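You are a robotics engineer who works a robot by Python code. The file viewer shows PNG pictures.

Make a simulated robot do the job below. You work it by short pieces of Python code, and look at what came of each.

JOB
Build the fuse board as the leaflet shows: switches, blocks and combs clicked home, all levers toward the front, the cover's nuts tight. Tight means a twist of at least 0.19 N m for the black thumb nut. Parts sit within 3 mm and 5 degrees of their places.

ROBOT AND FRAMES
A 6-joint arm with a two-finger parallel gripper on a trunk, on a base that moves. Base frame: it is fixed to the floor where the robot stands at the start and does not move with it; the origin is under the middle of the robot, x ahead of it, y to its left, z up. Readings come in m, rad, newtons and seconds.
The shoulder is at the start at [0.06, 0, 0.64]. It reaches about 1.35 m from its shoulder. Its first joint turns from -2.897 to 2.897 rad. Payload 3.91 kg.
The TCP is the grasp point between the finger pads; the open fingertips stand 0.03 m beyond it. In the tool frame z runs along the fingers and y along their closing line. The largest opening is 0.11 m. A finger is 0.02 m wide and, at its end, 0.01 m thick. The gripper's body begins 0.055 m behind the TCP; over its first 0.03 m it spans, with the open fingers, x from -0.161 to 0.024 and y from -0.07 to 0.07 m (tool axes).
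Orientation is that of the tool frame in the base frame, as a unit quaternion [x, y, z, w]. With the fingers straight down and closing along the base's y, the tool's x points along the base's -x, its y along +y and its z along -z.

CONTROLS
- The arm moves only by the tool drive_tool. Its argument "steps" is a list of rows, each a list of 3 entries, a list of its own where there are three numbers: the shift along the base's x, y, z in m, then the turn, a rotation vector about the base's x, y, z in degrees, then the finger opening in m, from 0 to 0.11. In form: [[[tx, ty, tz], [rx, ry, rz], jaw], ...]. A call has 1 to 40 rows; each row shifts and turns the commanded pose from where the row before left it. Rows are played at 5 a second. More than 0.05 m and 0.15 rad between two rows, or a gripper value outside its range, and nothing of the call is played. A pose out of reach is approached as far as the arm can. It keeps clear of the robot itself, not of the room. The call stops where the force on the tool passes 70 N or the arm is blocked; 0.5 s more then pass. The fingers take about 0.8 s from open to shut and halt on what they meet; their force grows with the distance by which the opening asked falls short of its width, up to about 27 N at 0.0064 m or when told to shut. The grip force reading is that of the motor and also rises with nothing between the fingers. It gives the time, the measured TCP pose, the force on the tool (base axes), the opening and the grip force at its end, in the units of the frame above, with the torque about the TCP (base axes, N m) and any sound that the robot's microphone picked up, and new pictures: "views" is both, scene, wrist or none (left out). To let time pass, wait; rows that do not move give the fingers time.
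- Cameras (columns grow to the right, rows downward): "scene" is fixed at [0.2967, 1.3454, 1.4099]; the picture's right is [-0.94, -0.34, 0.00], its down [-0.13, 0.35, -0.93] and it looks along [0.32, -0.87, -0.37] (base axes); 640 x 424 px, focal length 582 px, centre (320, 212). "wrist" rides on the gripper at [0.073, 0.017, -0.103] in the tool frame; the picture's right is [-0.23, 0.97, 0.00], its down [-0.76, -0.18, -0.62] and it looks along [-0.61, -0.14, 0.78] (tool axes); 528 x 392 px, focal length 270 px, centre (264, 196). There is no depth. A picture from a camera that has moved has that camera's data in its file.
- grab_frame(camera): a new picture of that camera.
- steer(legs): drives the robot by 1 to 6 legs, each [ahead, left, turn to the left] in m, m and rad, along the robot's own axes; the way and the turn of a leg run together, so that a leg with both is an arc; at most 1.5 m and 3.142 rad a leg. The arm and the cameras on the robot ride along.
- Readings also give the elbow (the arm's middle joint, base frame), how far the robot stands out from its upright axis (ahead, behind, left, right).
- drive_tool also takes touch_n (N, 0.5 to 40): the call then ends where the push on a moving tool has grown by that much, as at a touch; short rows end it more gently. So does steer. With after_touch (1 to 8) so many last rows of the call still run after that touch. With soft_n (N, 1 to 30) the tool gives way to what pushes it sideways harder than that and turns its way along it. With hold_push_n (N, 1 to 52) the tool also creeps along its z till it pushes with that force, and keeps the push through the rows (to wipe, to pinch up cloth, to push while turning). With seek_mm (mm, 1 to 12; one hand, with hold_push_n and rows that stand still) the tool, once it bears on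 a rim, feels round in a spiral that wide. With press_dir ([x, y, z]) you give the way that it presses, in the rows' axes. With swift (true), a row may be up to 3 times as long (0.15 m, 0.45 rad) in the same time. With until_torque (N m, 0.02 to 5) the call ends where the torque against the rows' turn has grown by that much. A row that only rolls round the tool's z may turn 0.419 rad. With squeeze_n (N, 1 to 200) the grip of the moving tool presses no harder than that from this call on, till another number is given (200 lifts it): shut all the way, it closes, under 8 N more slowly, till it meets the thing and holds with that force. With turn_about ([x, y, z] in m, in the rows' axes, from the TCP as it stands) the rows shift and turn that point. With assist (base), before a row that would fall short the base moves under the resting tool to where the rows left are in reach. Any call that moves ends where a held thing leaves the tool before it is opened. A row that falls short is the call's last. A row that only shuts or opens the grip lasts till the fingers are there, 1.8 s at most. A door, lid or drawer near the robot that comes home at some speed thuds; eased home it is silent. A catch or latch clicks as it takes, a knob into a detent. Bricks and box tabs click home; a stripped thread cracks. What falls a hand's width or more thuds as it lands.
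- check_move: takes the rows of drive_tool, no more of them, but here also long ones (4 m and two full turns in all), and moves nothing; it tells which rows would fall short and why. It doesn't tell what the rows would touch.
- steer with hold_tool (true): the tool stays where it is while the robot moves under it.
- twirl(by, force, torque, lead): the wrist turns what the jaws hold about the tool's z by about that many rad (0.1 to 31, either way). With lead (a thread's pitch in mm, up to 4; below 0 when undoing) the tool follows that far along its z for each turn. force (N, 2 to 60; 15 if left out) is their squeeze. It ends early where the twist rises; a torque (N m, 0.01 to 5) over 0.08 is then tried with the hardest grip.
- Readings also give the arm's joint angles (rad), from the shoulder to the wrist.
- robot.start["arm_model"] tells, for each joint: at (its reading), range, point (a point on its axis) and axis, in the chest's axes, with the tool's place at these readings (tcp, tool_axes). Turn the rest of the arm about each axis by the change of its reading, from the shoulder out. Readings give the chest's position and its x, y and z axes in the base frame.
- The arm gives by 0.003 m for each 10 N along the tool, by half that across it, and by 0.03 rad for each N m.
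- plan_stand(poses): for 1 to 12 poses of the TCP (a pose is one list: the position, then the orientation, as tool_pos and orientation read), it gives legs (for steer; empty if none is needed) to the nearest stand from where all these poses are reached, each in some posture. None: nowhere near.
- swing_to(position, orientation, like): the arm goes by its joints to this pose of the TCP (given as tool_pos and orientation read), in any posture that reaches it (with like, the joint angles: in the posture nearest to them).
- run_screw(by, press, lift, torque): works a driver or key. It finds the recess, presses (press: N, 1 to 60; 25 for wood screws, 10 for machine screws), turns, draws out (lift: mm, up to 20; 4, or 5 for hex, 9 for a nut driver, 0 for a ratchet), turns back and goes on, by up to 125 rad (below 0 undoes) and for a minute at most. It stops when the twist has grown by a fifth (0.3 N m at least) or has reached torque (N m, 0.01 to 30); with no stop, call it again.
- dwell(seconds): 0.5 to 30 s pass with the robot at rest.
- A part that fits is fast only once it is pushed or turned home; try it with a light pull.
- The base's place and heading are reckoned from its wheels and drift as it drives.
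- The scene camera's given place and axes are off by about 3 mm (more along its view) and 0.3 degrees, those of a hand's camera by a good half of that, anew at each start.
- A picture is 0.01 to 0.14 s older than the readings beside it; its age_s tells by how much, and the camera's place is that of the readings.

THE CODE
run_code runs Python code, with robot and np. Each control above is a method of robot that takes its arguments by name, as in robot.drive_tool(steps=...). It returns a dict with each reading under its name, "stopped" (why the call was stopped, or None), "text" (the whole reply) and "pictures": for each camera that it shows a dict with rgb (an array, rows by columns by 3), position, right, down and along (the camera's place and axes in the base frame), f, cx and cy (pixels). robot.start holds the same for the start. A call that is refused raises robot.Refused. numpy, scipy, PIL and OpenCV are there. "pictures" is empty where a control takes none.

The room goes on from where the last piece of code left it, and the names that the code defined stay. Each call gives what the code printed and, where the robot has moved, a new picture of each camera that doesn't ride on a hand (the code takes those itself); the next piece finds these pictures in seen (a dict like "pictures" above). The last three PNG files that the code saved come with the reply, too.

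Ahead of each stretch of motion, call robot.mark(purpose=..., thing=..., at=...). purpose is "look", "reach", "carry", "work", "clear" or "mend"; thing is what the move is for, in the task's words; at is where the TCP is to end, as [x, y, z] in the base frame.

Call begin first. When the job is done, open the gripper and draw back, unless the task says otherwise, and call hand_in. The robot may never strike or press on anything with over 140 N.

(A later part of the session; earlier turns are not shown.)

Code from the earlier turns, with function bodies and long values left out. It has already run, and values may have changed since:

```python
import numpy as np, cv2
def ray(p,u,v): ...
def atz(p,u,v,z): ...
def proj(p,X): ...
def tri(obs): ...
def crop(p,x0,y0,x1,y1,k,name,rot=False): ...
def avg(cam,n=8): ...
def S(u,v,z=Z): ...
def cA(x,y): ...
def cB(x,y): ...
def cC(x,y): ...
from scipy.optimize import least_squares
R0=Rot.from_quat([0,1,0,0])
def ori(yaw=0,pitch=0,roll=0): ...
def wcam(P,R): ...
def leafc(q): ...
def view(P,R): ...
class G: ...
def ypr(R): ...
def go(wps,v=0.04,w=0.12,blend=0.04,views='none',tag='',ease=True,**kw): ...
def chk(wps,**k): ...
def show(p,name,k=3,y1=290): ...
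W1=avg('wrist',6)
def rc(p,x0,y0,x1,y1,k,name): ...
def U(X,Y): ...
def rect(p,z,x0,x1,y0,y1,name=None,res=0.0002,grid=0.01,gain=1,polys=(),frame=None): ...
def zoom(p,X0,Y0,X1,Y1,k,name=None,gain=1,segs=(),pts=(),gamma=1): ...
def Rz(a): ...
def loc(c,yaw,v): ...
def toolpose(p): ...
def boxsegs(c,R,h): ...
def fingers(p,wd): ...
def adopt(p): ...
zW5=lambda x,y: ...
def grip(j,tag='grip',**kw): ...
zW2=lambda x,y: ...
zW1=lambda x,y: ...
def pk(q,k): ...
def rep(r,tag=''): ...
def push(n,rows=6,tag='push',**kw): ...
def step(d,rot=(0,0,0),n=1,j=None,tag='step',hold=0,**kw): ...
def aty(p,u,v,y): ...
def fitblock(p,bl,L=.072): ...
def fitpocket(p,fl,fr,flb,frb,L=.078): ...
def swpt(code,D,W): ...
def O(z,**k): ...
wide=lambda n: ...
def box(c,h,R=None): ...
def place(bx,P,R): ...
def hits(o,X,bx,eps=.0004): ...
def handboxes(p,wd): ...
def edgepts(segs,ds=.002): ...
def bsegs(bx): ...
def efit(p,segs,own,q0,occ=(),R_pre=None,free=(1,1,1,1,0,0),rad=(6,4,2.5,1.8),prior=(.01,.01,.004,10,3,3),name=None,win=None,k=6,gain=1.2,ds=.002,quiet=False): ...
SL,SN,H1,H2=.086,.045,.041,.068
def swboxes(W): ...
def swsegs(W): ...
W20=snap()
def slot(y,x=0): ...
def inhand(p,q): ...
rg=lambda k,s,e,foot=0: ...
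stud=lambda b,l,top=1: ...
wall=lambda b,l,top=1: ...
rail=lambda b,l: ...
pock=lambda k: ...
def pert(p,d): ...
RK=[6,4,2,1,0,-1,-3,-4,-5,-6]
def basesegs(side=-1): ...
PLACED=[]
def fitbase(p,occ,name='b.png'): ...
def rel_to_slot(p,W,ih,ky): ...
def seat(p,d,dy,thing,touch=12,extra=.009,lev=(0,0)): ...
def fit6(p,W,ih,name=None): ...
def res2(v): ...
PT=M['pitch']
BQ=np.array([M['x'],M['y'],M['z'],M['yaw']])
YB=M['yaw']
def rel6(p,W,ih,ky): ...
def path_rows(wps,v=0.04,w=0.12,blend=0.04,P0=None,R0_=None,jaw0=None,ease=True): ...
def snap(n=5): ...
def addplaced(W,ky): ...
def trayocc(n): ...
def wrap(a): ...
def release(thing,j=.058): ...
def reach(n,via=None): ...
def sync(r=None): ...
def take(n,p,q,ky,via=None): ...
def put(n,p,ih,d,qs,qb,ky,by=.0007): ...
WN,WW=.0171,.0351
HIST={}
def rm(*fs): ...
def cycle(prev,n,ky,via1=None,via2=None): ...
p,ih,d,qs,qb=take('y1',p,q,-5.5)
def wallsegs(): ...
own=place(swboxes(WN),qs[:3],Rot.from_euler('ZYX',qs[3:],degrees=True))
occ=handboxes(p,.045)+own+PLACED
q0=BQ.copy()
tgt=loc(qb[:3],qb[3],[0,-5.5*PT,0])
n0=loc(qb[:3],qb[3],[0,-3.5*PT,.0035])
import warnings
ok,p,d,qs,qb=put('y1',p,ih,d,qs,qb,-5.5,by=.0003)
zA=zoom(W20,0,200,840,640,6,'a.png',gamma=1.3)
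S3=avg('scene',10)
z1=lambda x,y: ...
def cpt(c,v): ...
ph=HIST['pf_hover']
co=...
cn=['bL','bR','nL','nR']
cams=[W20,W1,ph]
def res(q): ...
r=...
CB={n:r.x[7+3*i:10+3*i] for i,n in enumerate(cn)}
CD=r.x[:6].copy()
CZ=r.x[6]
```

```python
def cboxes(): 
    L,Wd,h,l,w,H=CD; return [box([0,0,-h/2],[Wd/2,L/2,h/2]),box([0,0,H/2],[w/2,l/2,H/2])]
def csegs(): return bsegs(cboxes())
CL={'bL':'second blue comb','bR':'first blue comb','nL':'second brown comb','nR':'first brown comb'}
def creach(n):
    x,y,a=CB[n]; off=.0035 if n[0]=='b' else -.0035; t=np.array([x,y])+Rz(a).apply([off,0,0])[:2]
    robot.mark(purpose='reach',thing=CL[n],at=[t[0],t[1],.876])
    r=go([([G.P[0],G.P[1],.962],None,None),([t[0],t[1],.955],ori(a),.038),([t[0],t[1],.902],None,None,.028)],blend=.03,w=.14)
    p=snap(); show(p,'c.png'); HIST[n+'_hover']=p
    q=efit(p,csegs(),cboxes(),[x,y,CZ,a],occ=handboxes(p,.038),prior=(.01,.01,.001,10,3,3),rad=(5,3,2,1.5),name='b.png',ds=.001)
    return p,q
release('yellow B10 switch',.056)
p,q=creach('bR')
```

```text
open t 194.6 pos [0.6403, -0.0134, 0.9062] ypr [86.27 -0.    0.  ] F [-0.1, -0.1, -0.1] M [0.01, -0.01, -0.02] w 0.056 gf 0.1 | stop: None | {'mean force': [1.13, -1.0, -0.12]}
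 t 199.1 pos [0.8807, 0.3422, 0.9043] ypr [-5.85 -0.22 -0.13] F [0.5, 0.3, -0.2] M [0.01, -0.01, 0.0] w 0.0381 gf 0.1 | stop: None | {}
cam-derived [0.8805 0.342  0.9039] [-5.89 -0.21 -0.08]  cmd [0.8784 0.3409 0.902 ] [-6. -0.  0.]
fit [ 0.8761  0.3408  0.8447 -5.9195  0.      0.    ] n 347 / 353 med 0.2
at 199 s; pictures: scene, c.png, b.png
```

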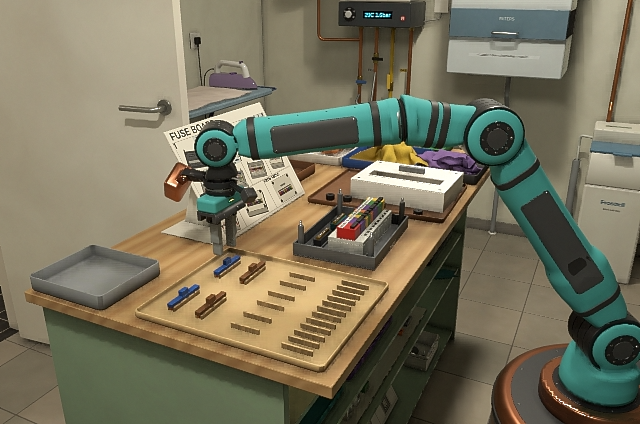

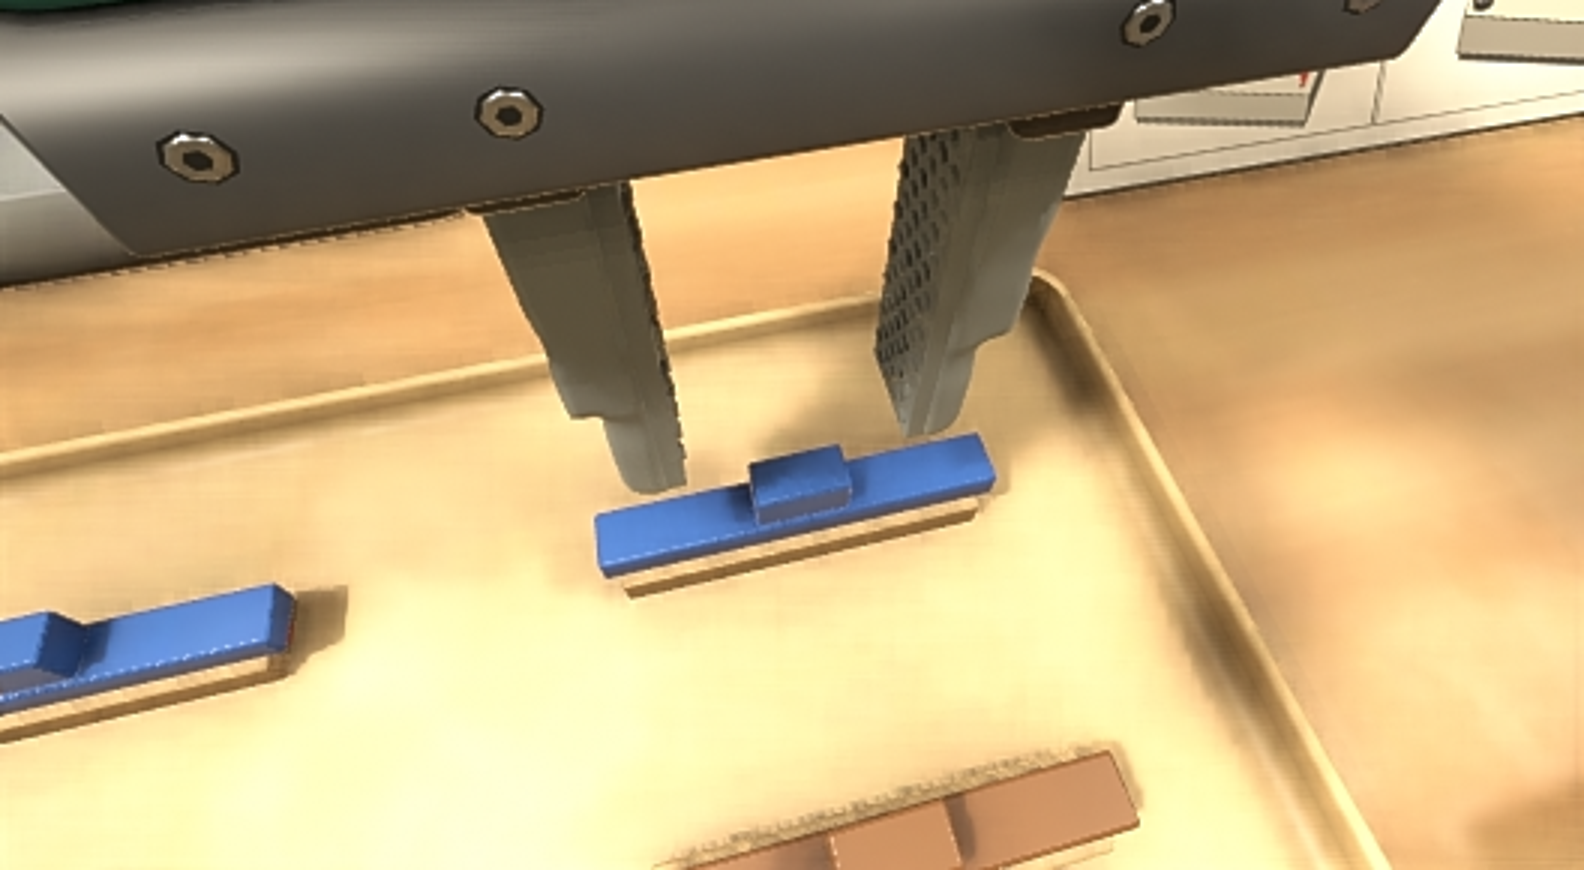

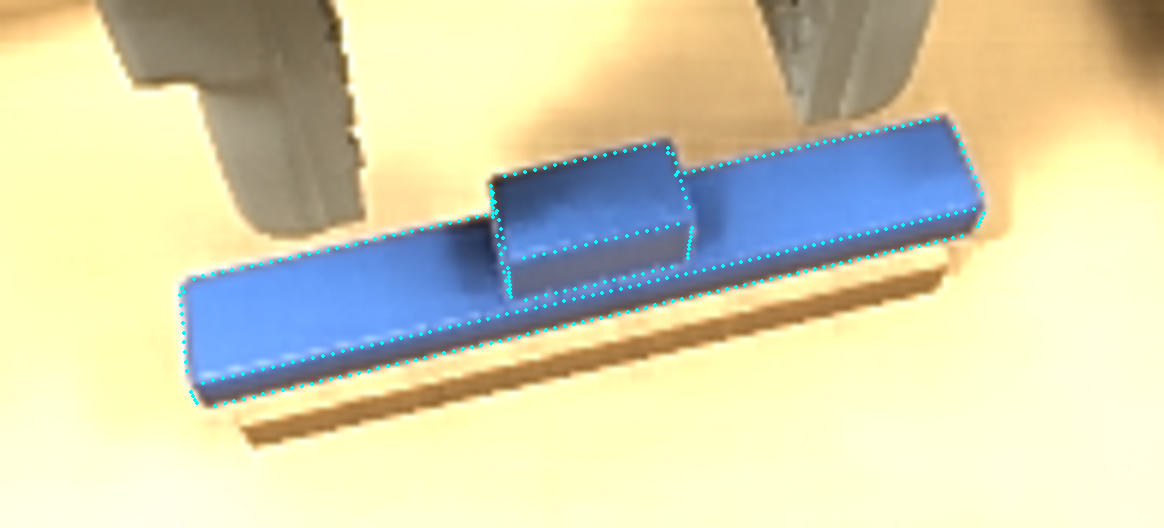

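```python
HX=.0328
def rowboxes(): return [box([0,0,H1/2],[SL/2,6*PT,H1/2]),box([0,0,(H1+H2)/2],[SN/2,6*PT,(H2-H1)/2]),box([-.013,0,H2+.0025],[.0048,6*PT,.0025])]
def rowsegs(back=True):
    Y=6*PT-.0005; s=[]
    for x,z in ((SN/2,H2),(-SN/2,H1),(-SL/2,H1),(SL/2,H1)): s.append(np.array([[x,-Y,z],[x,Y,z]]))
    for k in RK[1:-1]: s.append(np.array([[-.005,k*PT,H2],[.008,k*PT,H2]])); s.append(np.array([[-SN/2,k*PT,H1+.002],[-SN/2,k*PT,H2-.002]]))
    for k in np.arange(-5.5,4,1):
        for sx in ((-1,1) if back else (-1,)):
            c=np.array([[-.003,-.006],[.003,-.006],[.003,.006],[-.003,.006],[-.003,-.006]])+[sx*HX,k*PT]
            s+=[np.array([[*c[i],H1],[*c[i+1],H1]]) for i in range(4)]
    return s
RQ=np.r_[BQ[:2],BQ[2]+.004,BQ[3]]
def crel(p,ih,ky,sx,wd=.018,rad=(6,4,2.5,1.6)):
    Rh=p['R']*R0.inv(); P=p['P']+Rh.apply(ih[0]); e=(Rh*ih[1]).as_euler('ZYX',degrees=True); hb=handboxes(p,wd)
    qc=efit(p,csegs(),cboxes(),[*P,*e],occ=hb+place(rowboxes(),RQ[:3],Rz(RQ[3])),rad=(2.5,1.5),prior=(.002,.002,.0005,2,1,1),name='a.png',ds=.001)
    own=place(cboxes()+[box([0,0,-.013],[.003,.042,.007])],qc[:3],Rz(qc[3]))
    qr=efit(p,rowsegs(),rowboxes(),RQ,occ=hb+own+CPL,rad=rad,prior=(.003,.003,.001,1,1,1),name='b.png',ds=.0015)
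    tgt=loc(qr[:3],qr[3],[sx*HX,ky*PT,H1+CD[2]]); d=tgt-qc[:3]; print('target',tgt,'d',d,'dyaw',round(qr[3]-qc[3],2)); return d,qc,qr
CPL=[]
def ctake(n,p,q,ky):
    sx=1 if n[0]=='b' else -1; adopt(p); t=q[:2]+Rz(q[3]).apply([.0035*sx,0,0])[:2]
    r=go([([t[0],t[1],.7*q[2]+.3*CZ+.0325],ori(q[3]),.032)],v=.014)
    r=grip(0); p=snap(); wd=r['grip_width']; assert .013<wd<.022
    q=efit(p,csegs(),cboxes(),q[:4],occ=handboxes(p,wd),prior=(.01,.01,.001,10,3,3),rad=(5,3,2,1.5),name='a.png',ds=.001); ih=inhand(p,q); print('in hand',ih[0],ih[1].as_euler('ZYX',degrees=True))
    R=ori(YB); o=(R*R0.inv()).apply(ih[0]); s=slot(ky*PT,sx*(HX+.003))-o[:2]; zt=RQ[2]+H1+CD[2]-o[2]
    robot.mark(purpose='carry',thing=CL[n],at=[*(slot(ky*PT,sx*HX)-o[:2]),zt]); G.P=.5*(G.P+p['P'])
    r=go([([G.P[0]-.005,G.P[1]-.005,.975],None,None),([*(s+[sx*.004,0]),.985],R,None),([*s,zt+.028],None,None,.026)],blend=.03)
    p=snap(); show(p,'c.png'); d,qc,qr=crel(p,ih,ky,sx,wd); return p,ih,d,qc,qr
p,ih,d,qc,qr=ctake('bR',p,q,1.5)
```

```text
t 200.3 pos [0.8793, 0.3401, 0.8762] ypr [-5.85  0.11  0.12] F [0.0, 0.0, -0.5] M [0.01, -0.03, 0.02] w 0.0326 gf 0.1 | stop: None | {}
grip t 200.9 pos [0.8792, 0.3406, 0.8762] ypr [-6.42 -0.    0.  ] F [-0.2, -0.3, -0.8] M [-0.01, 0.0, 0.0] w 0.0189 gf 26.9 | stop: None | {'mean force': [-0.16, -0.04, -0.12]}
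cam-derived [0.8795 0.3409 0.8764] [-6.32  0.04 -0.02]  cmd [0.8795 0.3404 0.8769] [-5.92 -0.    0.  ]
fit [ 0.8764  0.3418  0.8434 -6.1859  0.      0.    ] n 234 / 237 med 0.14
in hand [-0.0032  0.0005 -0.033 ] [0.1316 0.0439 0.022 ]
 t 204.0 pos [0.6886, 0.11, 0.9388] ypr [-3.55  0.11  0.  ] F [0.4, -0.1, -1.1] M [-0.01, -0.01, -0.02] w 0.0189 gf 26.8 | stop: None | {}
cam-derived [0.6874 0.11   0.94  ] [-3.59 -0.04 -0.01]  cmd [0.6879 0.1119 0.9393] [-3.55 -0.    0.  ]
fit [ 0.6841  0.1108  0.9074 -3.5064  0.0837  0.0137] n 231 / 237 med 0.23
fit [ 0.6464  0.087   0.8306 -3.5997  0.      0.    ] n 689 / 708 med 0.22
target [0.6808 0.1119 0.8785] d [-0.0033  0.0011 -0.0289] dyaw -0.09
at 204 s; pictures: scene, c.png, a.png, b.png
```

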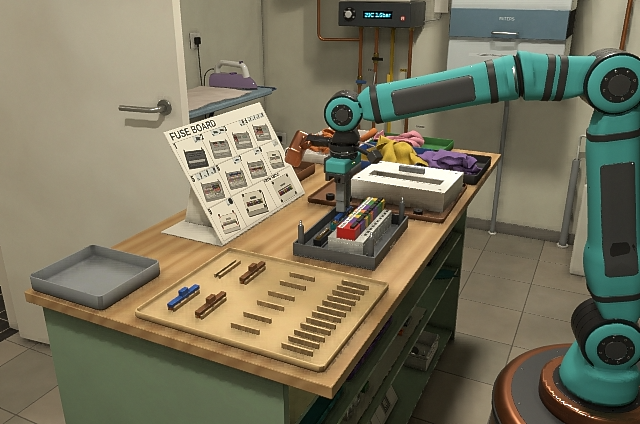

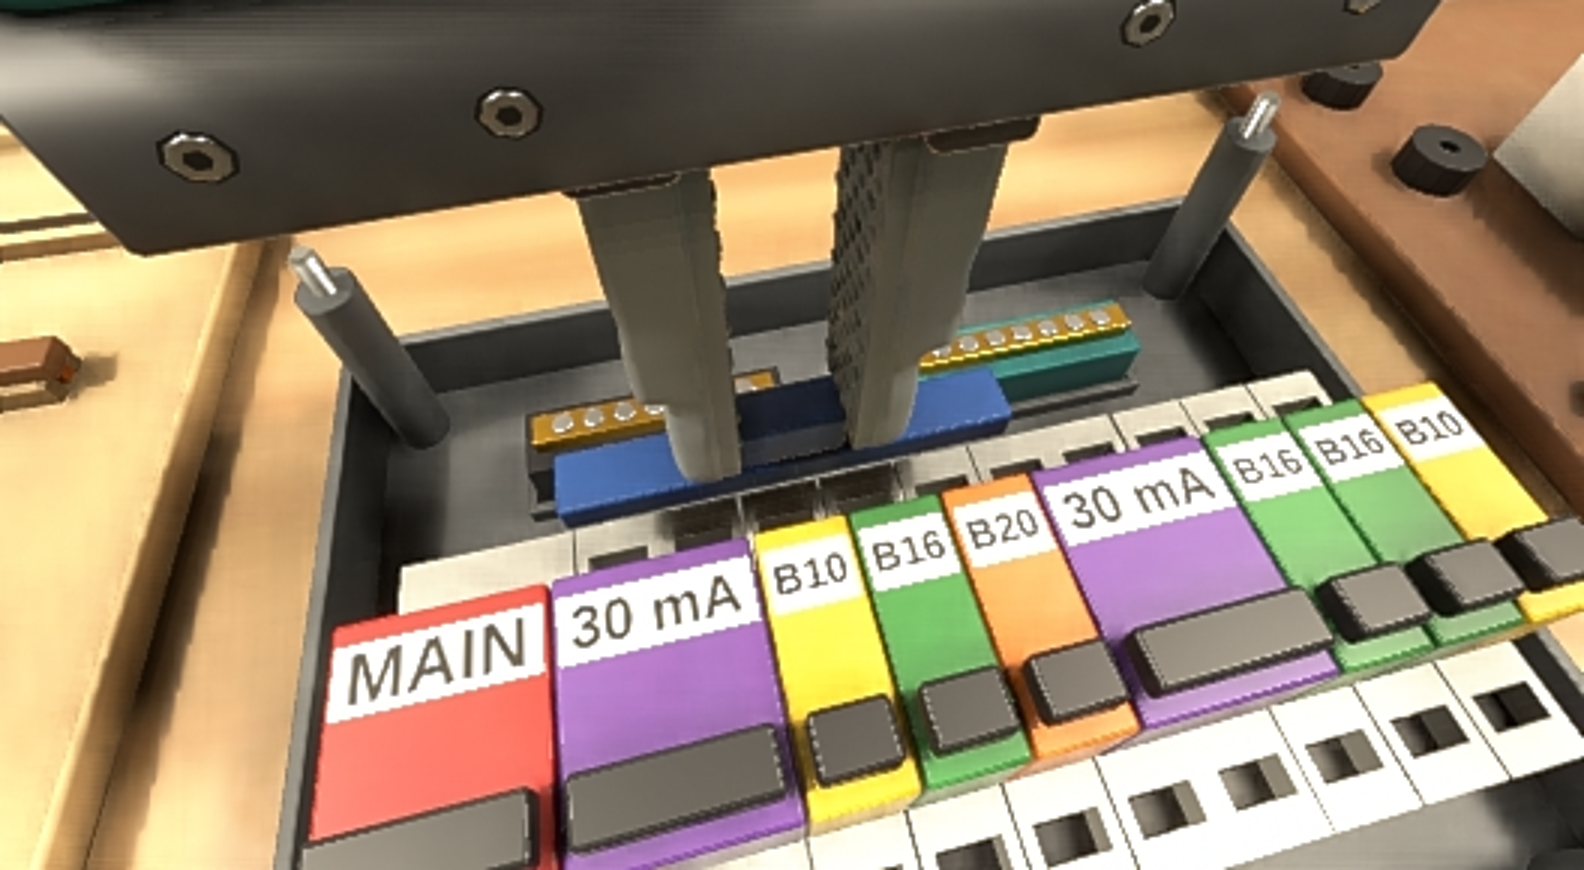

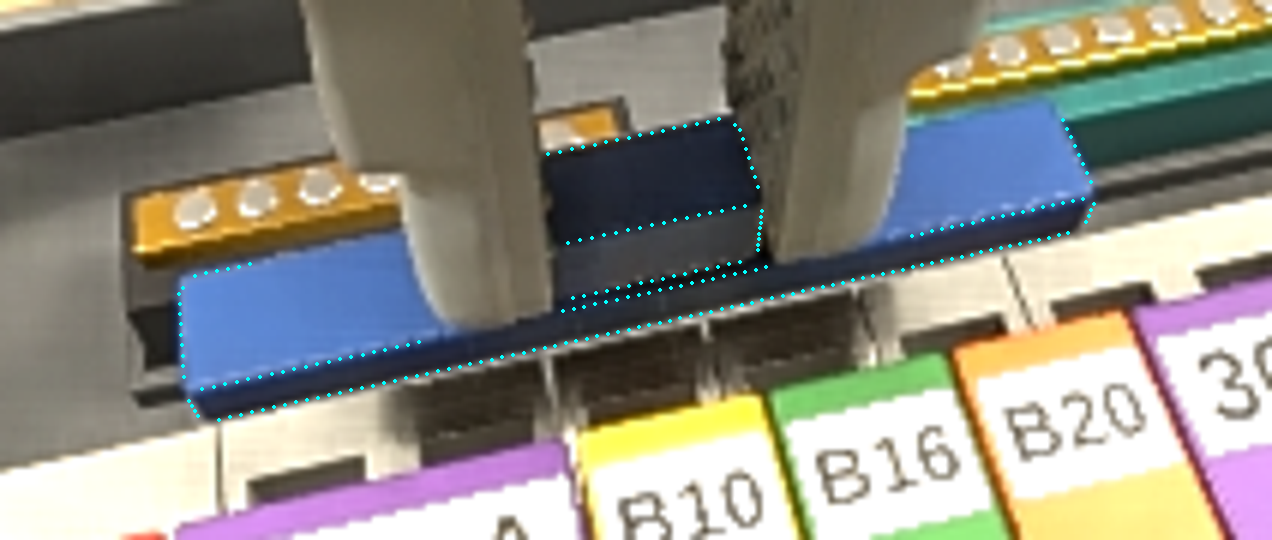

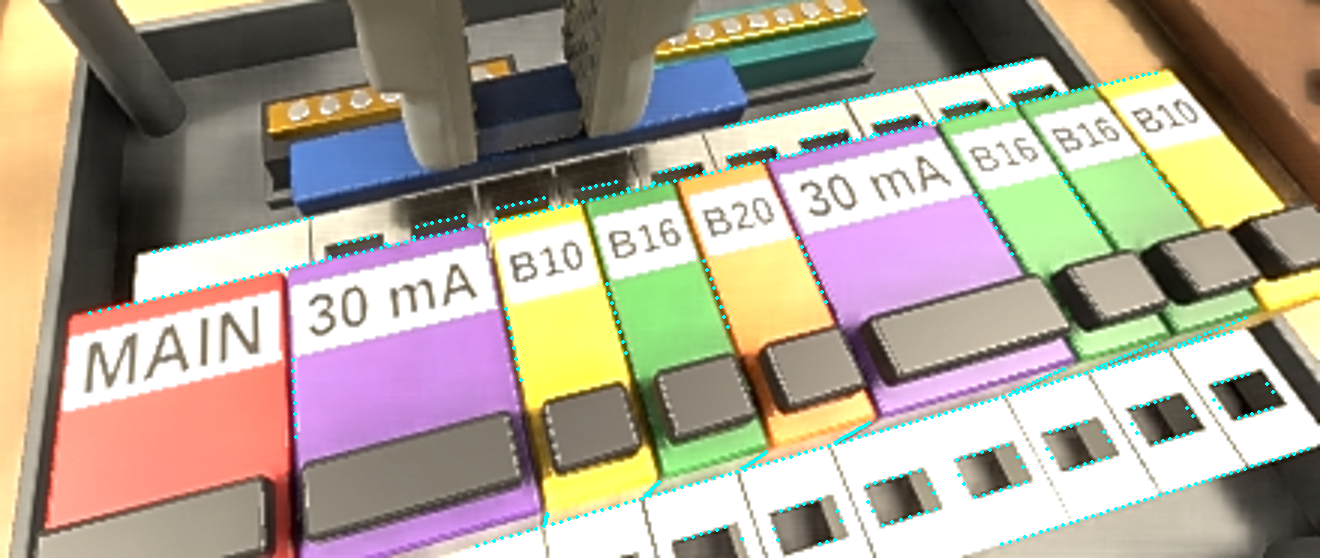

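```python
rect(p,qr[2]+H1,-.05,.05,-.115,.08,'a.png',frame=(qr[:2],qr[3]),res=.000125,grid=.005)
S4=avg('scene',10); crop(S4,310,180,400,250,14,'b.png')
```

```text
at 204 s; pictures: a.png, b.png
```

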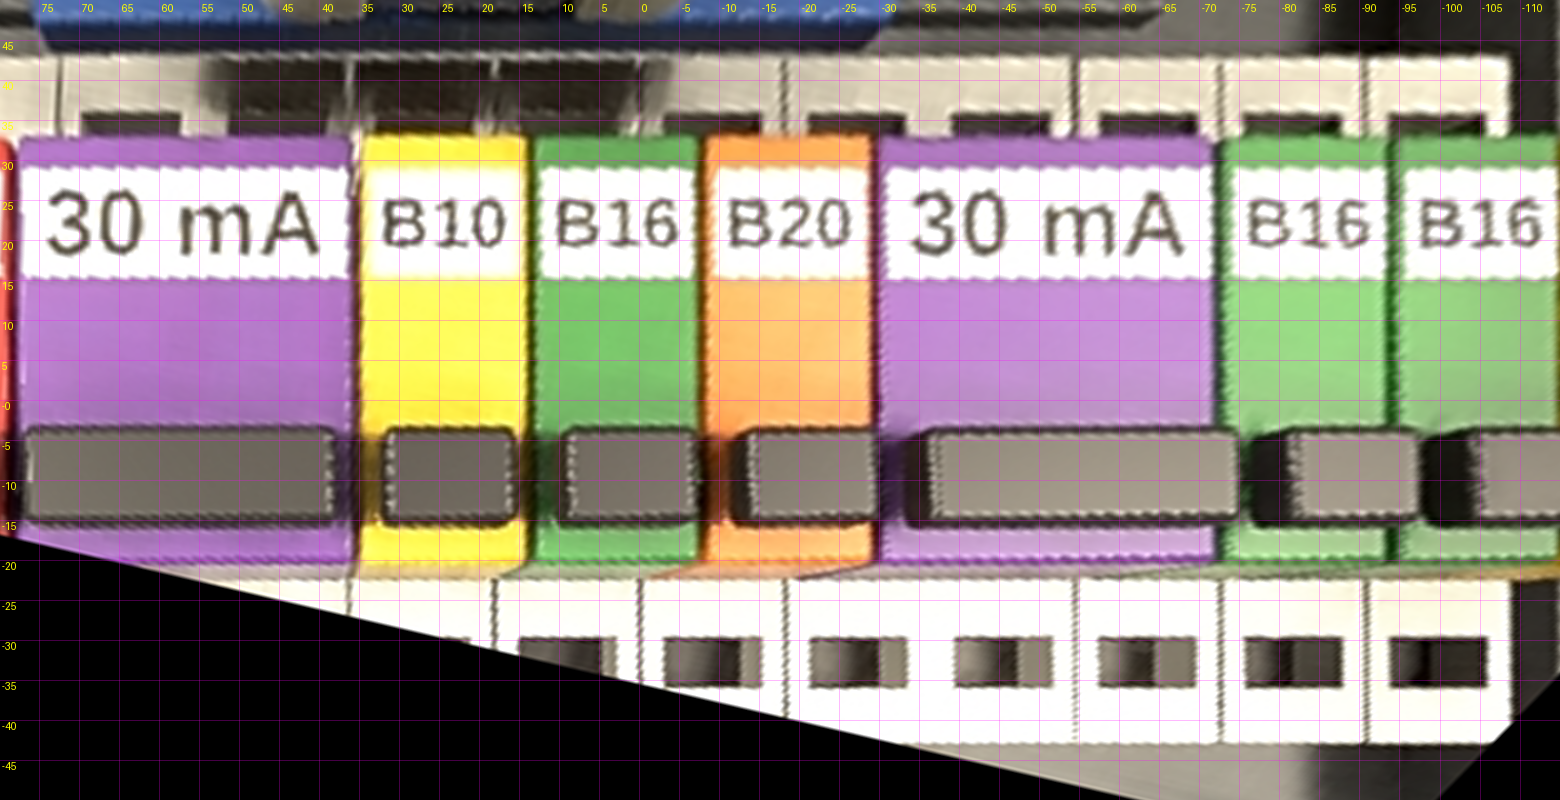

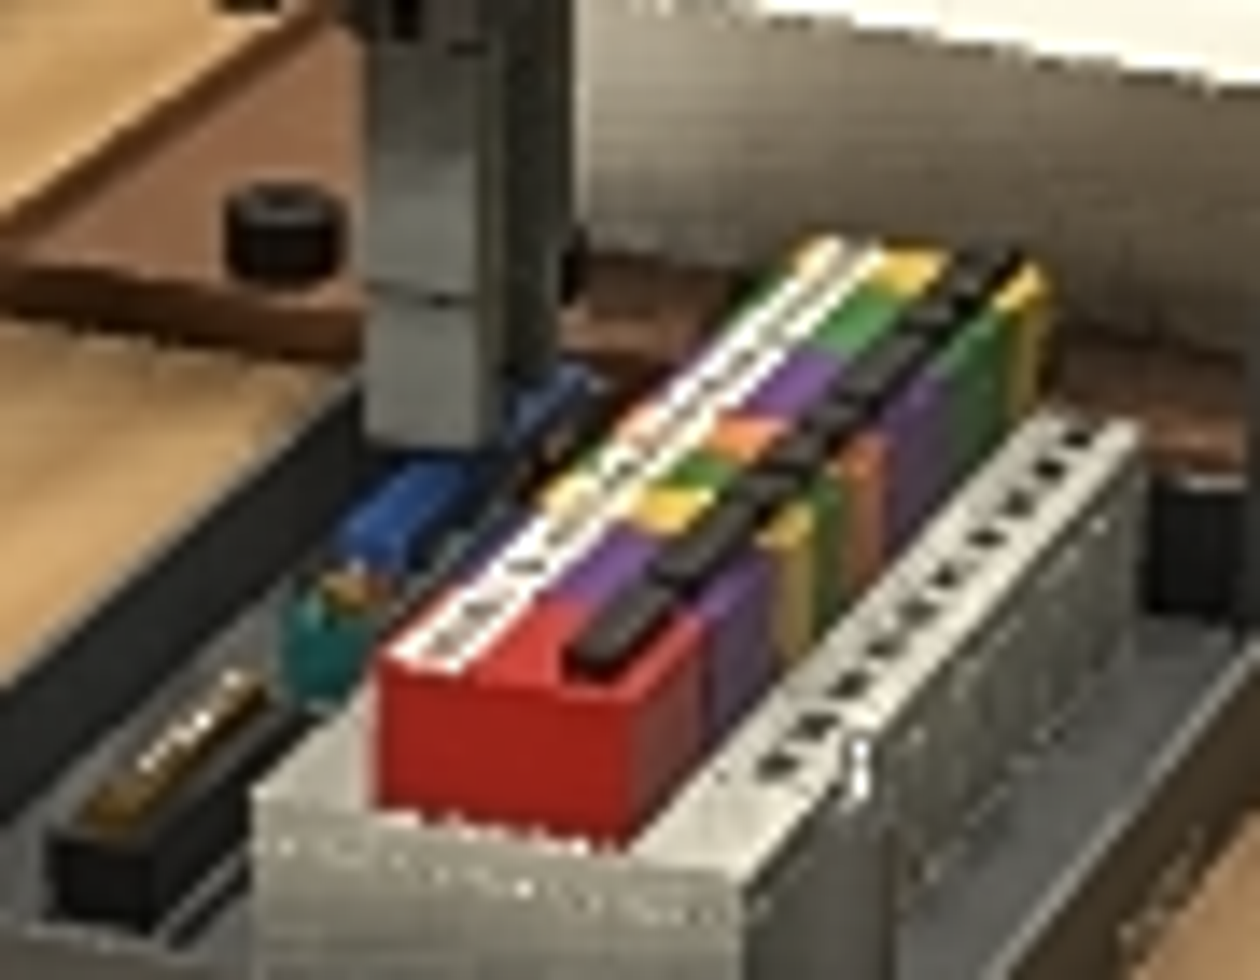

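```python
HX=.0329
def cput(n,p,ih,d,qc,qr,ky,bx=0):
    sx=1 if n[0]=='b' else -1
    adopt(p); P=p['P']+np.r_[d[0]+bx,d[1],0]; e=ypr(p['R']); R=ori(e[0]+.7*(qr[3]-qc[3]),0,0); zs=d[2]
    Rf=R*p['R'].inv(); P[:2]+=((qc[:3]-p['P'])-Rf.apply(qc[:3]-p['P']))[:2]
    robot.mark(purpose='work',thing=CL[n]+' into the switches',at=[P[0],P[1],P[2]+zs])
    r=go([(P+[0,0,zs+.016],R,None),(P+[0,0,zs-.010],None,None)],v=.004,blend=.002,touch_n=14)
    ok=bool(r.get('heard'))
    if ok:
        r=step([0,0,.0015+max(r['force'][2]+1,0)/3200],n=1,hold=2,tag='pull'); ok=r['mean force'][2]<-2.5 and not r.get('heard')
    p=snap(); show(p,'c.png'); d,qc,qr=crel(p,ih,ky,sx); print('OK' if ok else 'NOT YET')
    if ok: CPL.extend(place(cboxes(),np.r_[slot(ky*PT,sx*HX),RQ[2]+H1+CD[2]],Rz(YB)))
    return ok,p,d,qc,qr
ok,p,d,qc,qr=cput('bR',p,ih,d,qc,qr,1.5)
```

```text
t 206.7 pos [0.6834, 0.112, 0.9158] ypr [-3.55 -0.    0.  ] F [-4.6, -1.2, 0.7] M [0.01, 0.09, 0.04] w 0.0189 gf 26.8 | stop: stopped in row 11: the force on the tool changed by as much as was asked; the commanded pose now lies on the row's line, as far along as the tool got | {'heard': 'snap', 'stopped in row 11': "the force on the tool changed by as much as was asked; the commanded pose now lies on the row's line, as far along as the tool got"}
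pull t 207.3 pos [0.6835, 0.1119, 0.9158] ypr [-3.67 -0.11 -0.  ] F [-5.9, 1.2, -4.1] M [0.05, 0.05, -0.01] w 0.0189 gf 26.7 | stop: None | {'mean force': [-5.41, 1.09, -3.45]}
cam-derived [0.6827 0.1118 0.916 ] [-3.63 -0.11  0.06]  cmd [0.6827 0.112  0.9158] [-3.67 -0.11 -0.  ]
fit [ 0.6774  0.1129  0.8852 -5.699   0.1499  0.0809] n 48 / 56 med 0.29
fit [ 0.6468  0.0871  0.8311 -3.621   0.      0.    ] n 695 / 712 med 0.21
target [0.6813 0.1119 0.8789] d [ 0.0039 -0.001  -0.0063] dyaw 2.08
OK
at 207 s; pictures: scene, c.png, a.png, b.png
```

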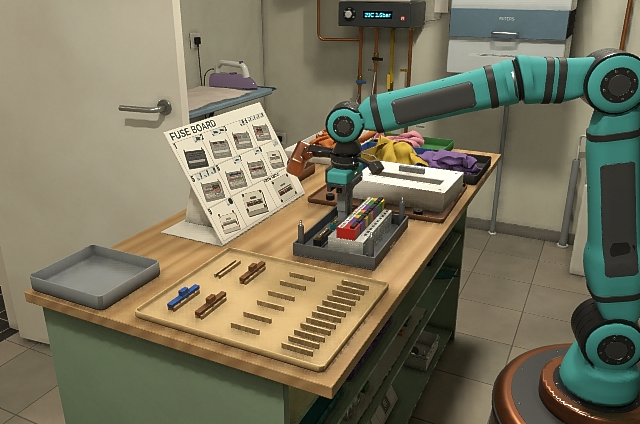

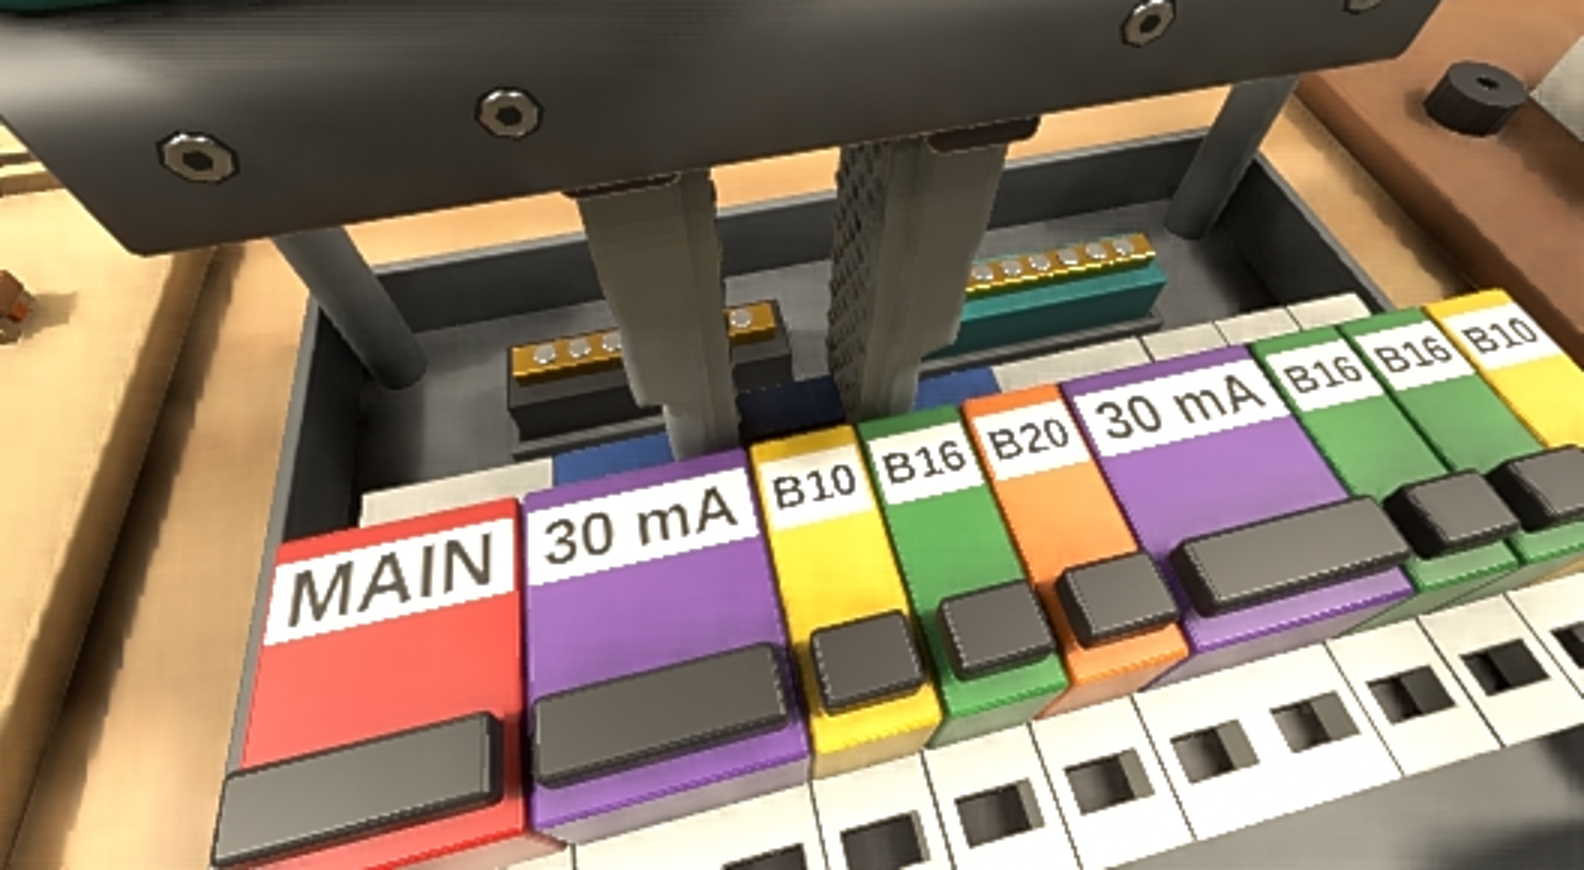

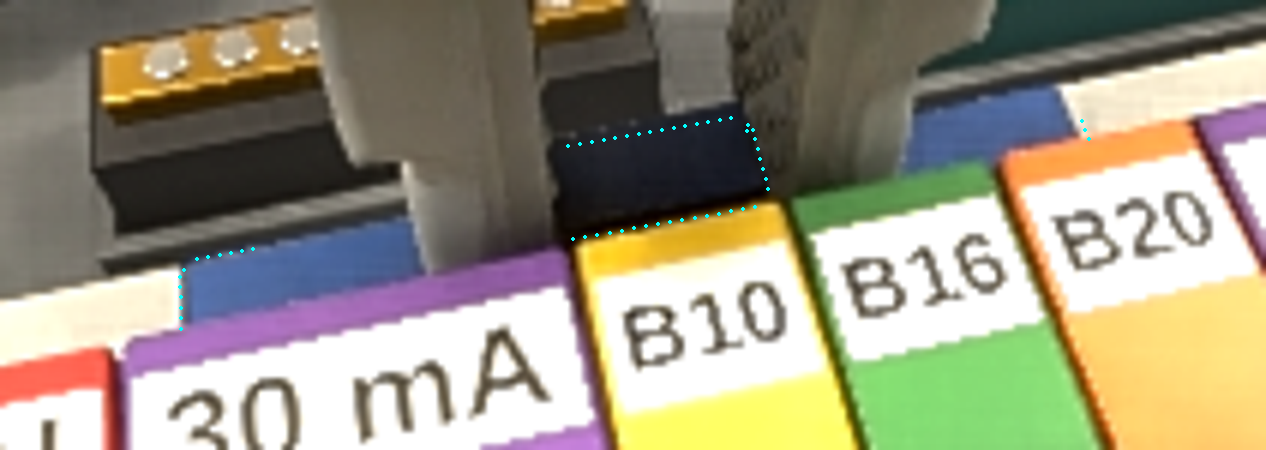

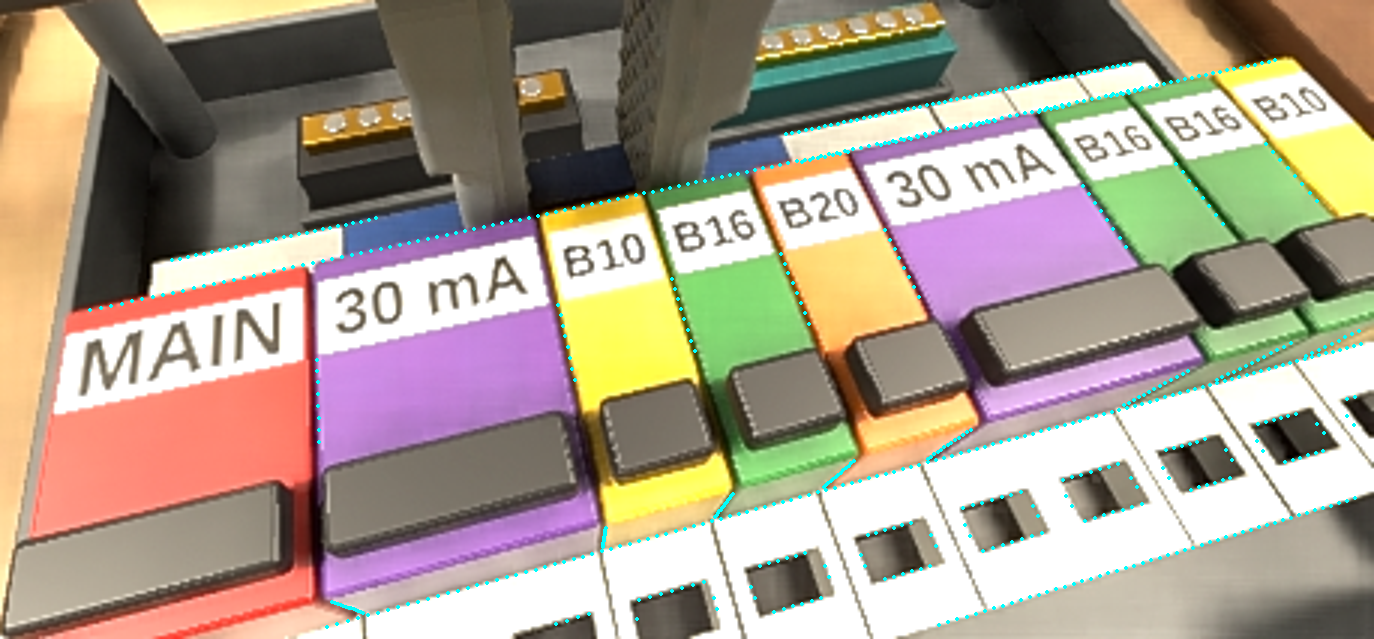

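```python
CD=CD*(.088/.0853); CD[2]=.007; CZ=.8403
for n in CB: CB[n][0]+=.002
print(efit(HIST['bR_hover'],csegs(),cboxes(),[.878,.3405,CZ,-6],occ=handboxes(HIST['bR_hover'],.038),prior=(.01,.01,.004,10,3,3),rad=(4,3,2,1.5),ds=.001))
release('first blue comb',.032)
p,q=creach('bL')
assert np.linalg.norm(q[:2]-CB['bL'][:2])<.005 and abs(q[2]-CZ)<.003
p,ih,d,qc,qr=ctake('bL',p,q,-3.5)
```

```text
fit [ 0.8781  0.34    0.8397 -5.916   0.      0.    ] n 356 / 361 med 0.2
[ 0.8781  0.34    0.8397 -5.916   0.      0.    ]
open t 208.3 pos [0.6835, 0.1119, 0.9156] ypr [-3.67 -0.11 -0.  ] F [-0.2, -0.4, -0.1] M [0.0, 0.03, -0.01] w 0.0318 gf 0.0 | stop: None | {'mean force': [0.13, 0.02, 0.73]}
 t 212.2 pos [0.8964, 0.4903, 0.9038] ypr [-6.07  0.35 -0.1 ] F [-0.3, 0.7, 0.1] M [-0.01, 0.0, 0.02] w 0.0368 gf 0.0 | stop: None | {}
cam-derived [0.8955 0.4899 0.9032] [-6.02  0.45 -0.09]  cmd [0.8962 0.4889 0.902 ] [-5.97 -0.    0.  ]
fit [ 0.8919  0.4895  0.8402 -5.8595  0.      0.    ] n 361 / 363 med 0.2
 t 213.8 pos [0.898, 0.4889, 0.8734] ypr [-6.07 -0.46 -0.02] F [1.0, 0.2, -0.2] M [0.0, -0.02, -0.01] w 0.0316 gf 0.0 | stop: None | {}
grip t 214.4 pos [0.8978, 0.4892, 0.8736] ypr [-6.07 -0.01  0.11] F [0.3, -0.4, 0.0] M [-0.03, -0.01, 0.01] w 0.019 gf 26.9 | stop: None | {'mean force': [-0.03, -0.33, 0.51]}
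cam-derived [0.8969 0.4894 0.8733] [-6.18 -0.05  0.13]  cmd [0.8953 0.4891 0.8727] [-5.86 -0.    0.  ]
fit [ 0.8929  0.49    0.8403 -6.0598  0.      0.    ] n 250 / 255 med 0.2
in hand [-0.0039  0.0001 -0.033 ] [ 0.117  -0.0539 -0.1307]
 t 219.1 pos [0.6836, 0.0216, 0.9394] ypr [-3.67 -0.11 -0.  ] F [0.6, 0.5, -0.4] M [0.0, 0.01, -0.03] w 0.019 gf 26.9 | stop: None | {}
cam-derived [0.683  0.0228 0.9396] [-3.57 -0.15 -0.05]  cmd [0.6831 0.0225 0.9394] [-3.55 -0.    0.  ]
fit [ 0.6786  0.023   0.9076 -3.4902  0.0941 -0.1792] n 247 / 248 med 0.21
fit [ 0.6467  0.0884  0.8309 -3.544   0.      0.    ] n 354 / 372 med 0.19
target [0.6756 0.0235 0.8789] d [-0.0029  0.0005 -0.0287] dyaw -0.05
at 219 s; pictures: scene, c.png, a.png, b.png
```

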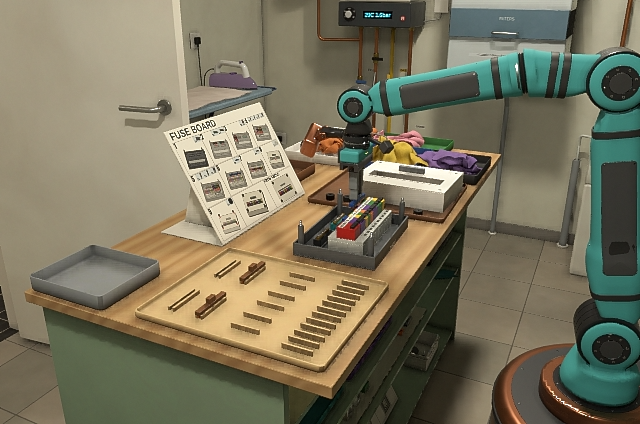

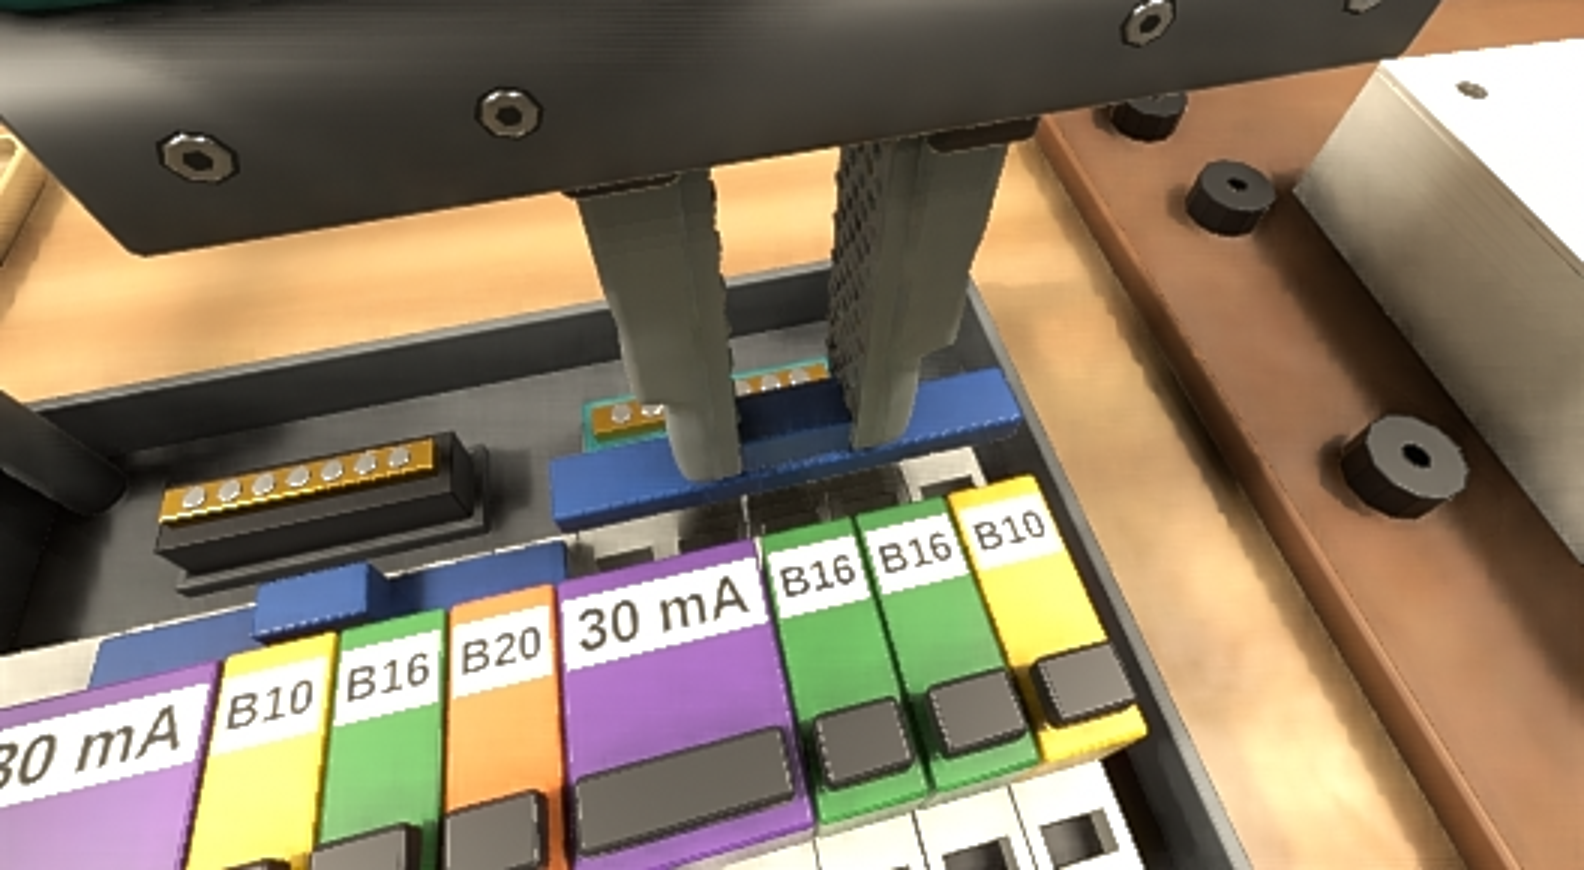

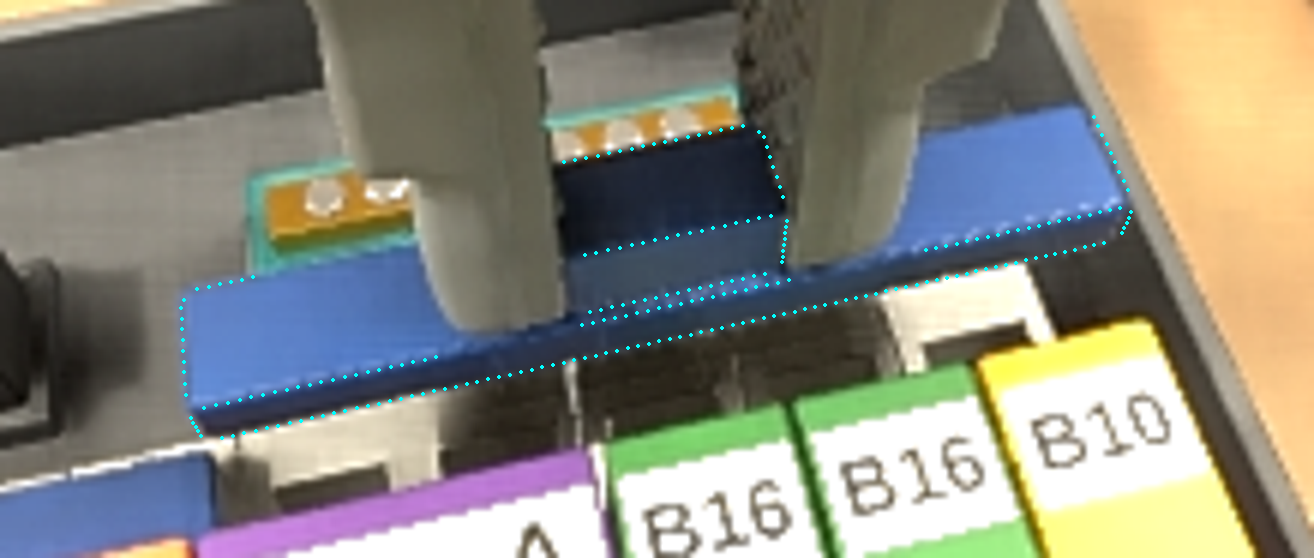

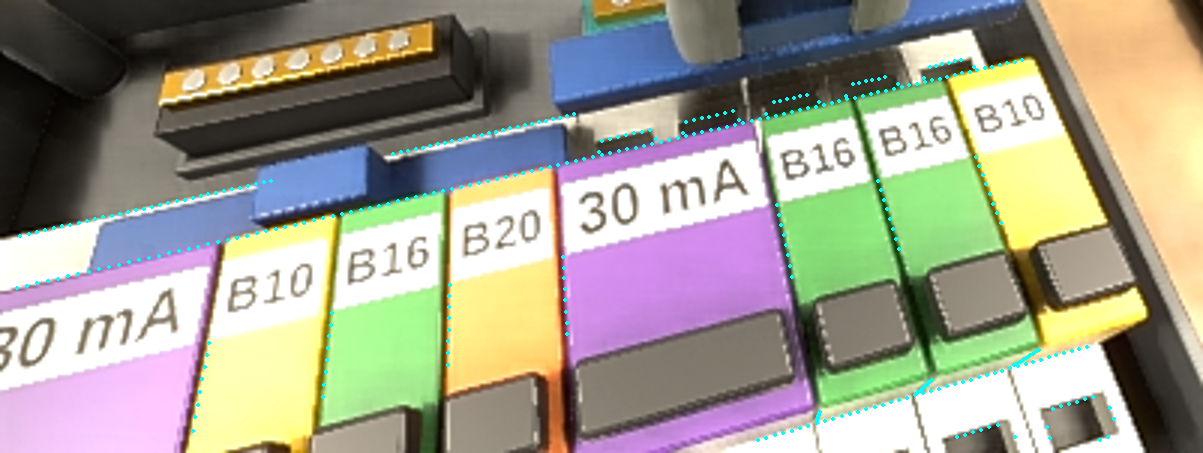

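```python
t1=loc(qr[:3],qr[3],[HX,1.5*PT,H1+CD[2]]); print('expected',t1)
q1=efit(p,csegs(),cboxes(),[*t1,qr[3]],occ=handboxes(p,.019)+place(rowboxes(),qr[:3],Rz(qr[3])),rad=(4,2.5,1.5),prior=(.004,.004,.004,2,1,1),ds=.001)
ok,p,d,qc,qr=cput('bL',p,ih,d,qc,qr,-3.5); rm('a.png','b.png')
```

```text
expected [0.6812 0.1133 0.8789]
fit [ 0.6821  0.1151  0.8775 -3.6507  0.      0.    ] n 155 / 161 med 0.14
 t 222.0 pos [0.681, 0.0214, 0.911] ypr [-3.67 -0.69 -0.02] F [-5.7, -0.1, 0.9] M [0.05, 0.11, -0.02] w 0.019 gf 27.2 | stop: stopped in row 12: the force on the tool changed by as much as was asked; the commanded pose now lies on the row's line, as far along as the tool got | {'heard': 'snap', 'stopped in row 12': "the force on the tool changed by as much as was asked; the commanded pose now lies on the row's line, as far along as the tool got"}
pull t 222.6 pos [0.6809, 0.0214, 0.911] ypr [-3.67 -0.57 -0.02] F [-3.2, -2.2, -2.6] M [-0.09, 0.16, 0.02] w 0.019 gf 27.3 | stop: None | {'mean force': [-3.94, -2.43, -3.55]}
cam-derived [0.6793 0.0222 0.911 ] [-3.66 -0.52 -0.05]  cmd [0.6801 0.0215 0.911 ] [-3.67 -0.57 -0.02]
fit [ 0.6748  0.0227  0.8787 -4.4094  0.464  -0.1817] n 58 / 59 med 0.31
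fit [ 0.6457  0.0873  0.8309 -3.5287  0.      0.    ] n 330 / 340 med 0.23
target [0.6747 0.0225 0.8789] d [-0.0001 -0.0003  0.0002] dyaw 0.88
OK
at 223 s; pictures: scene, c.png
```

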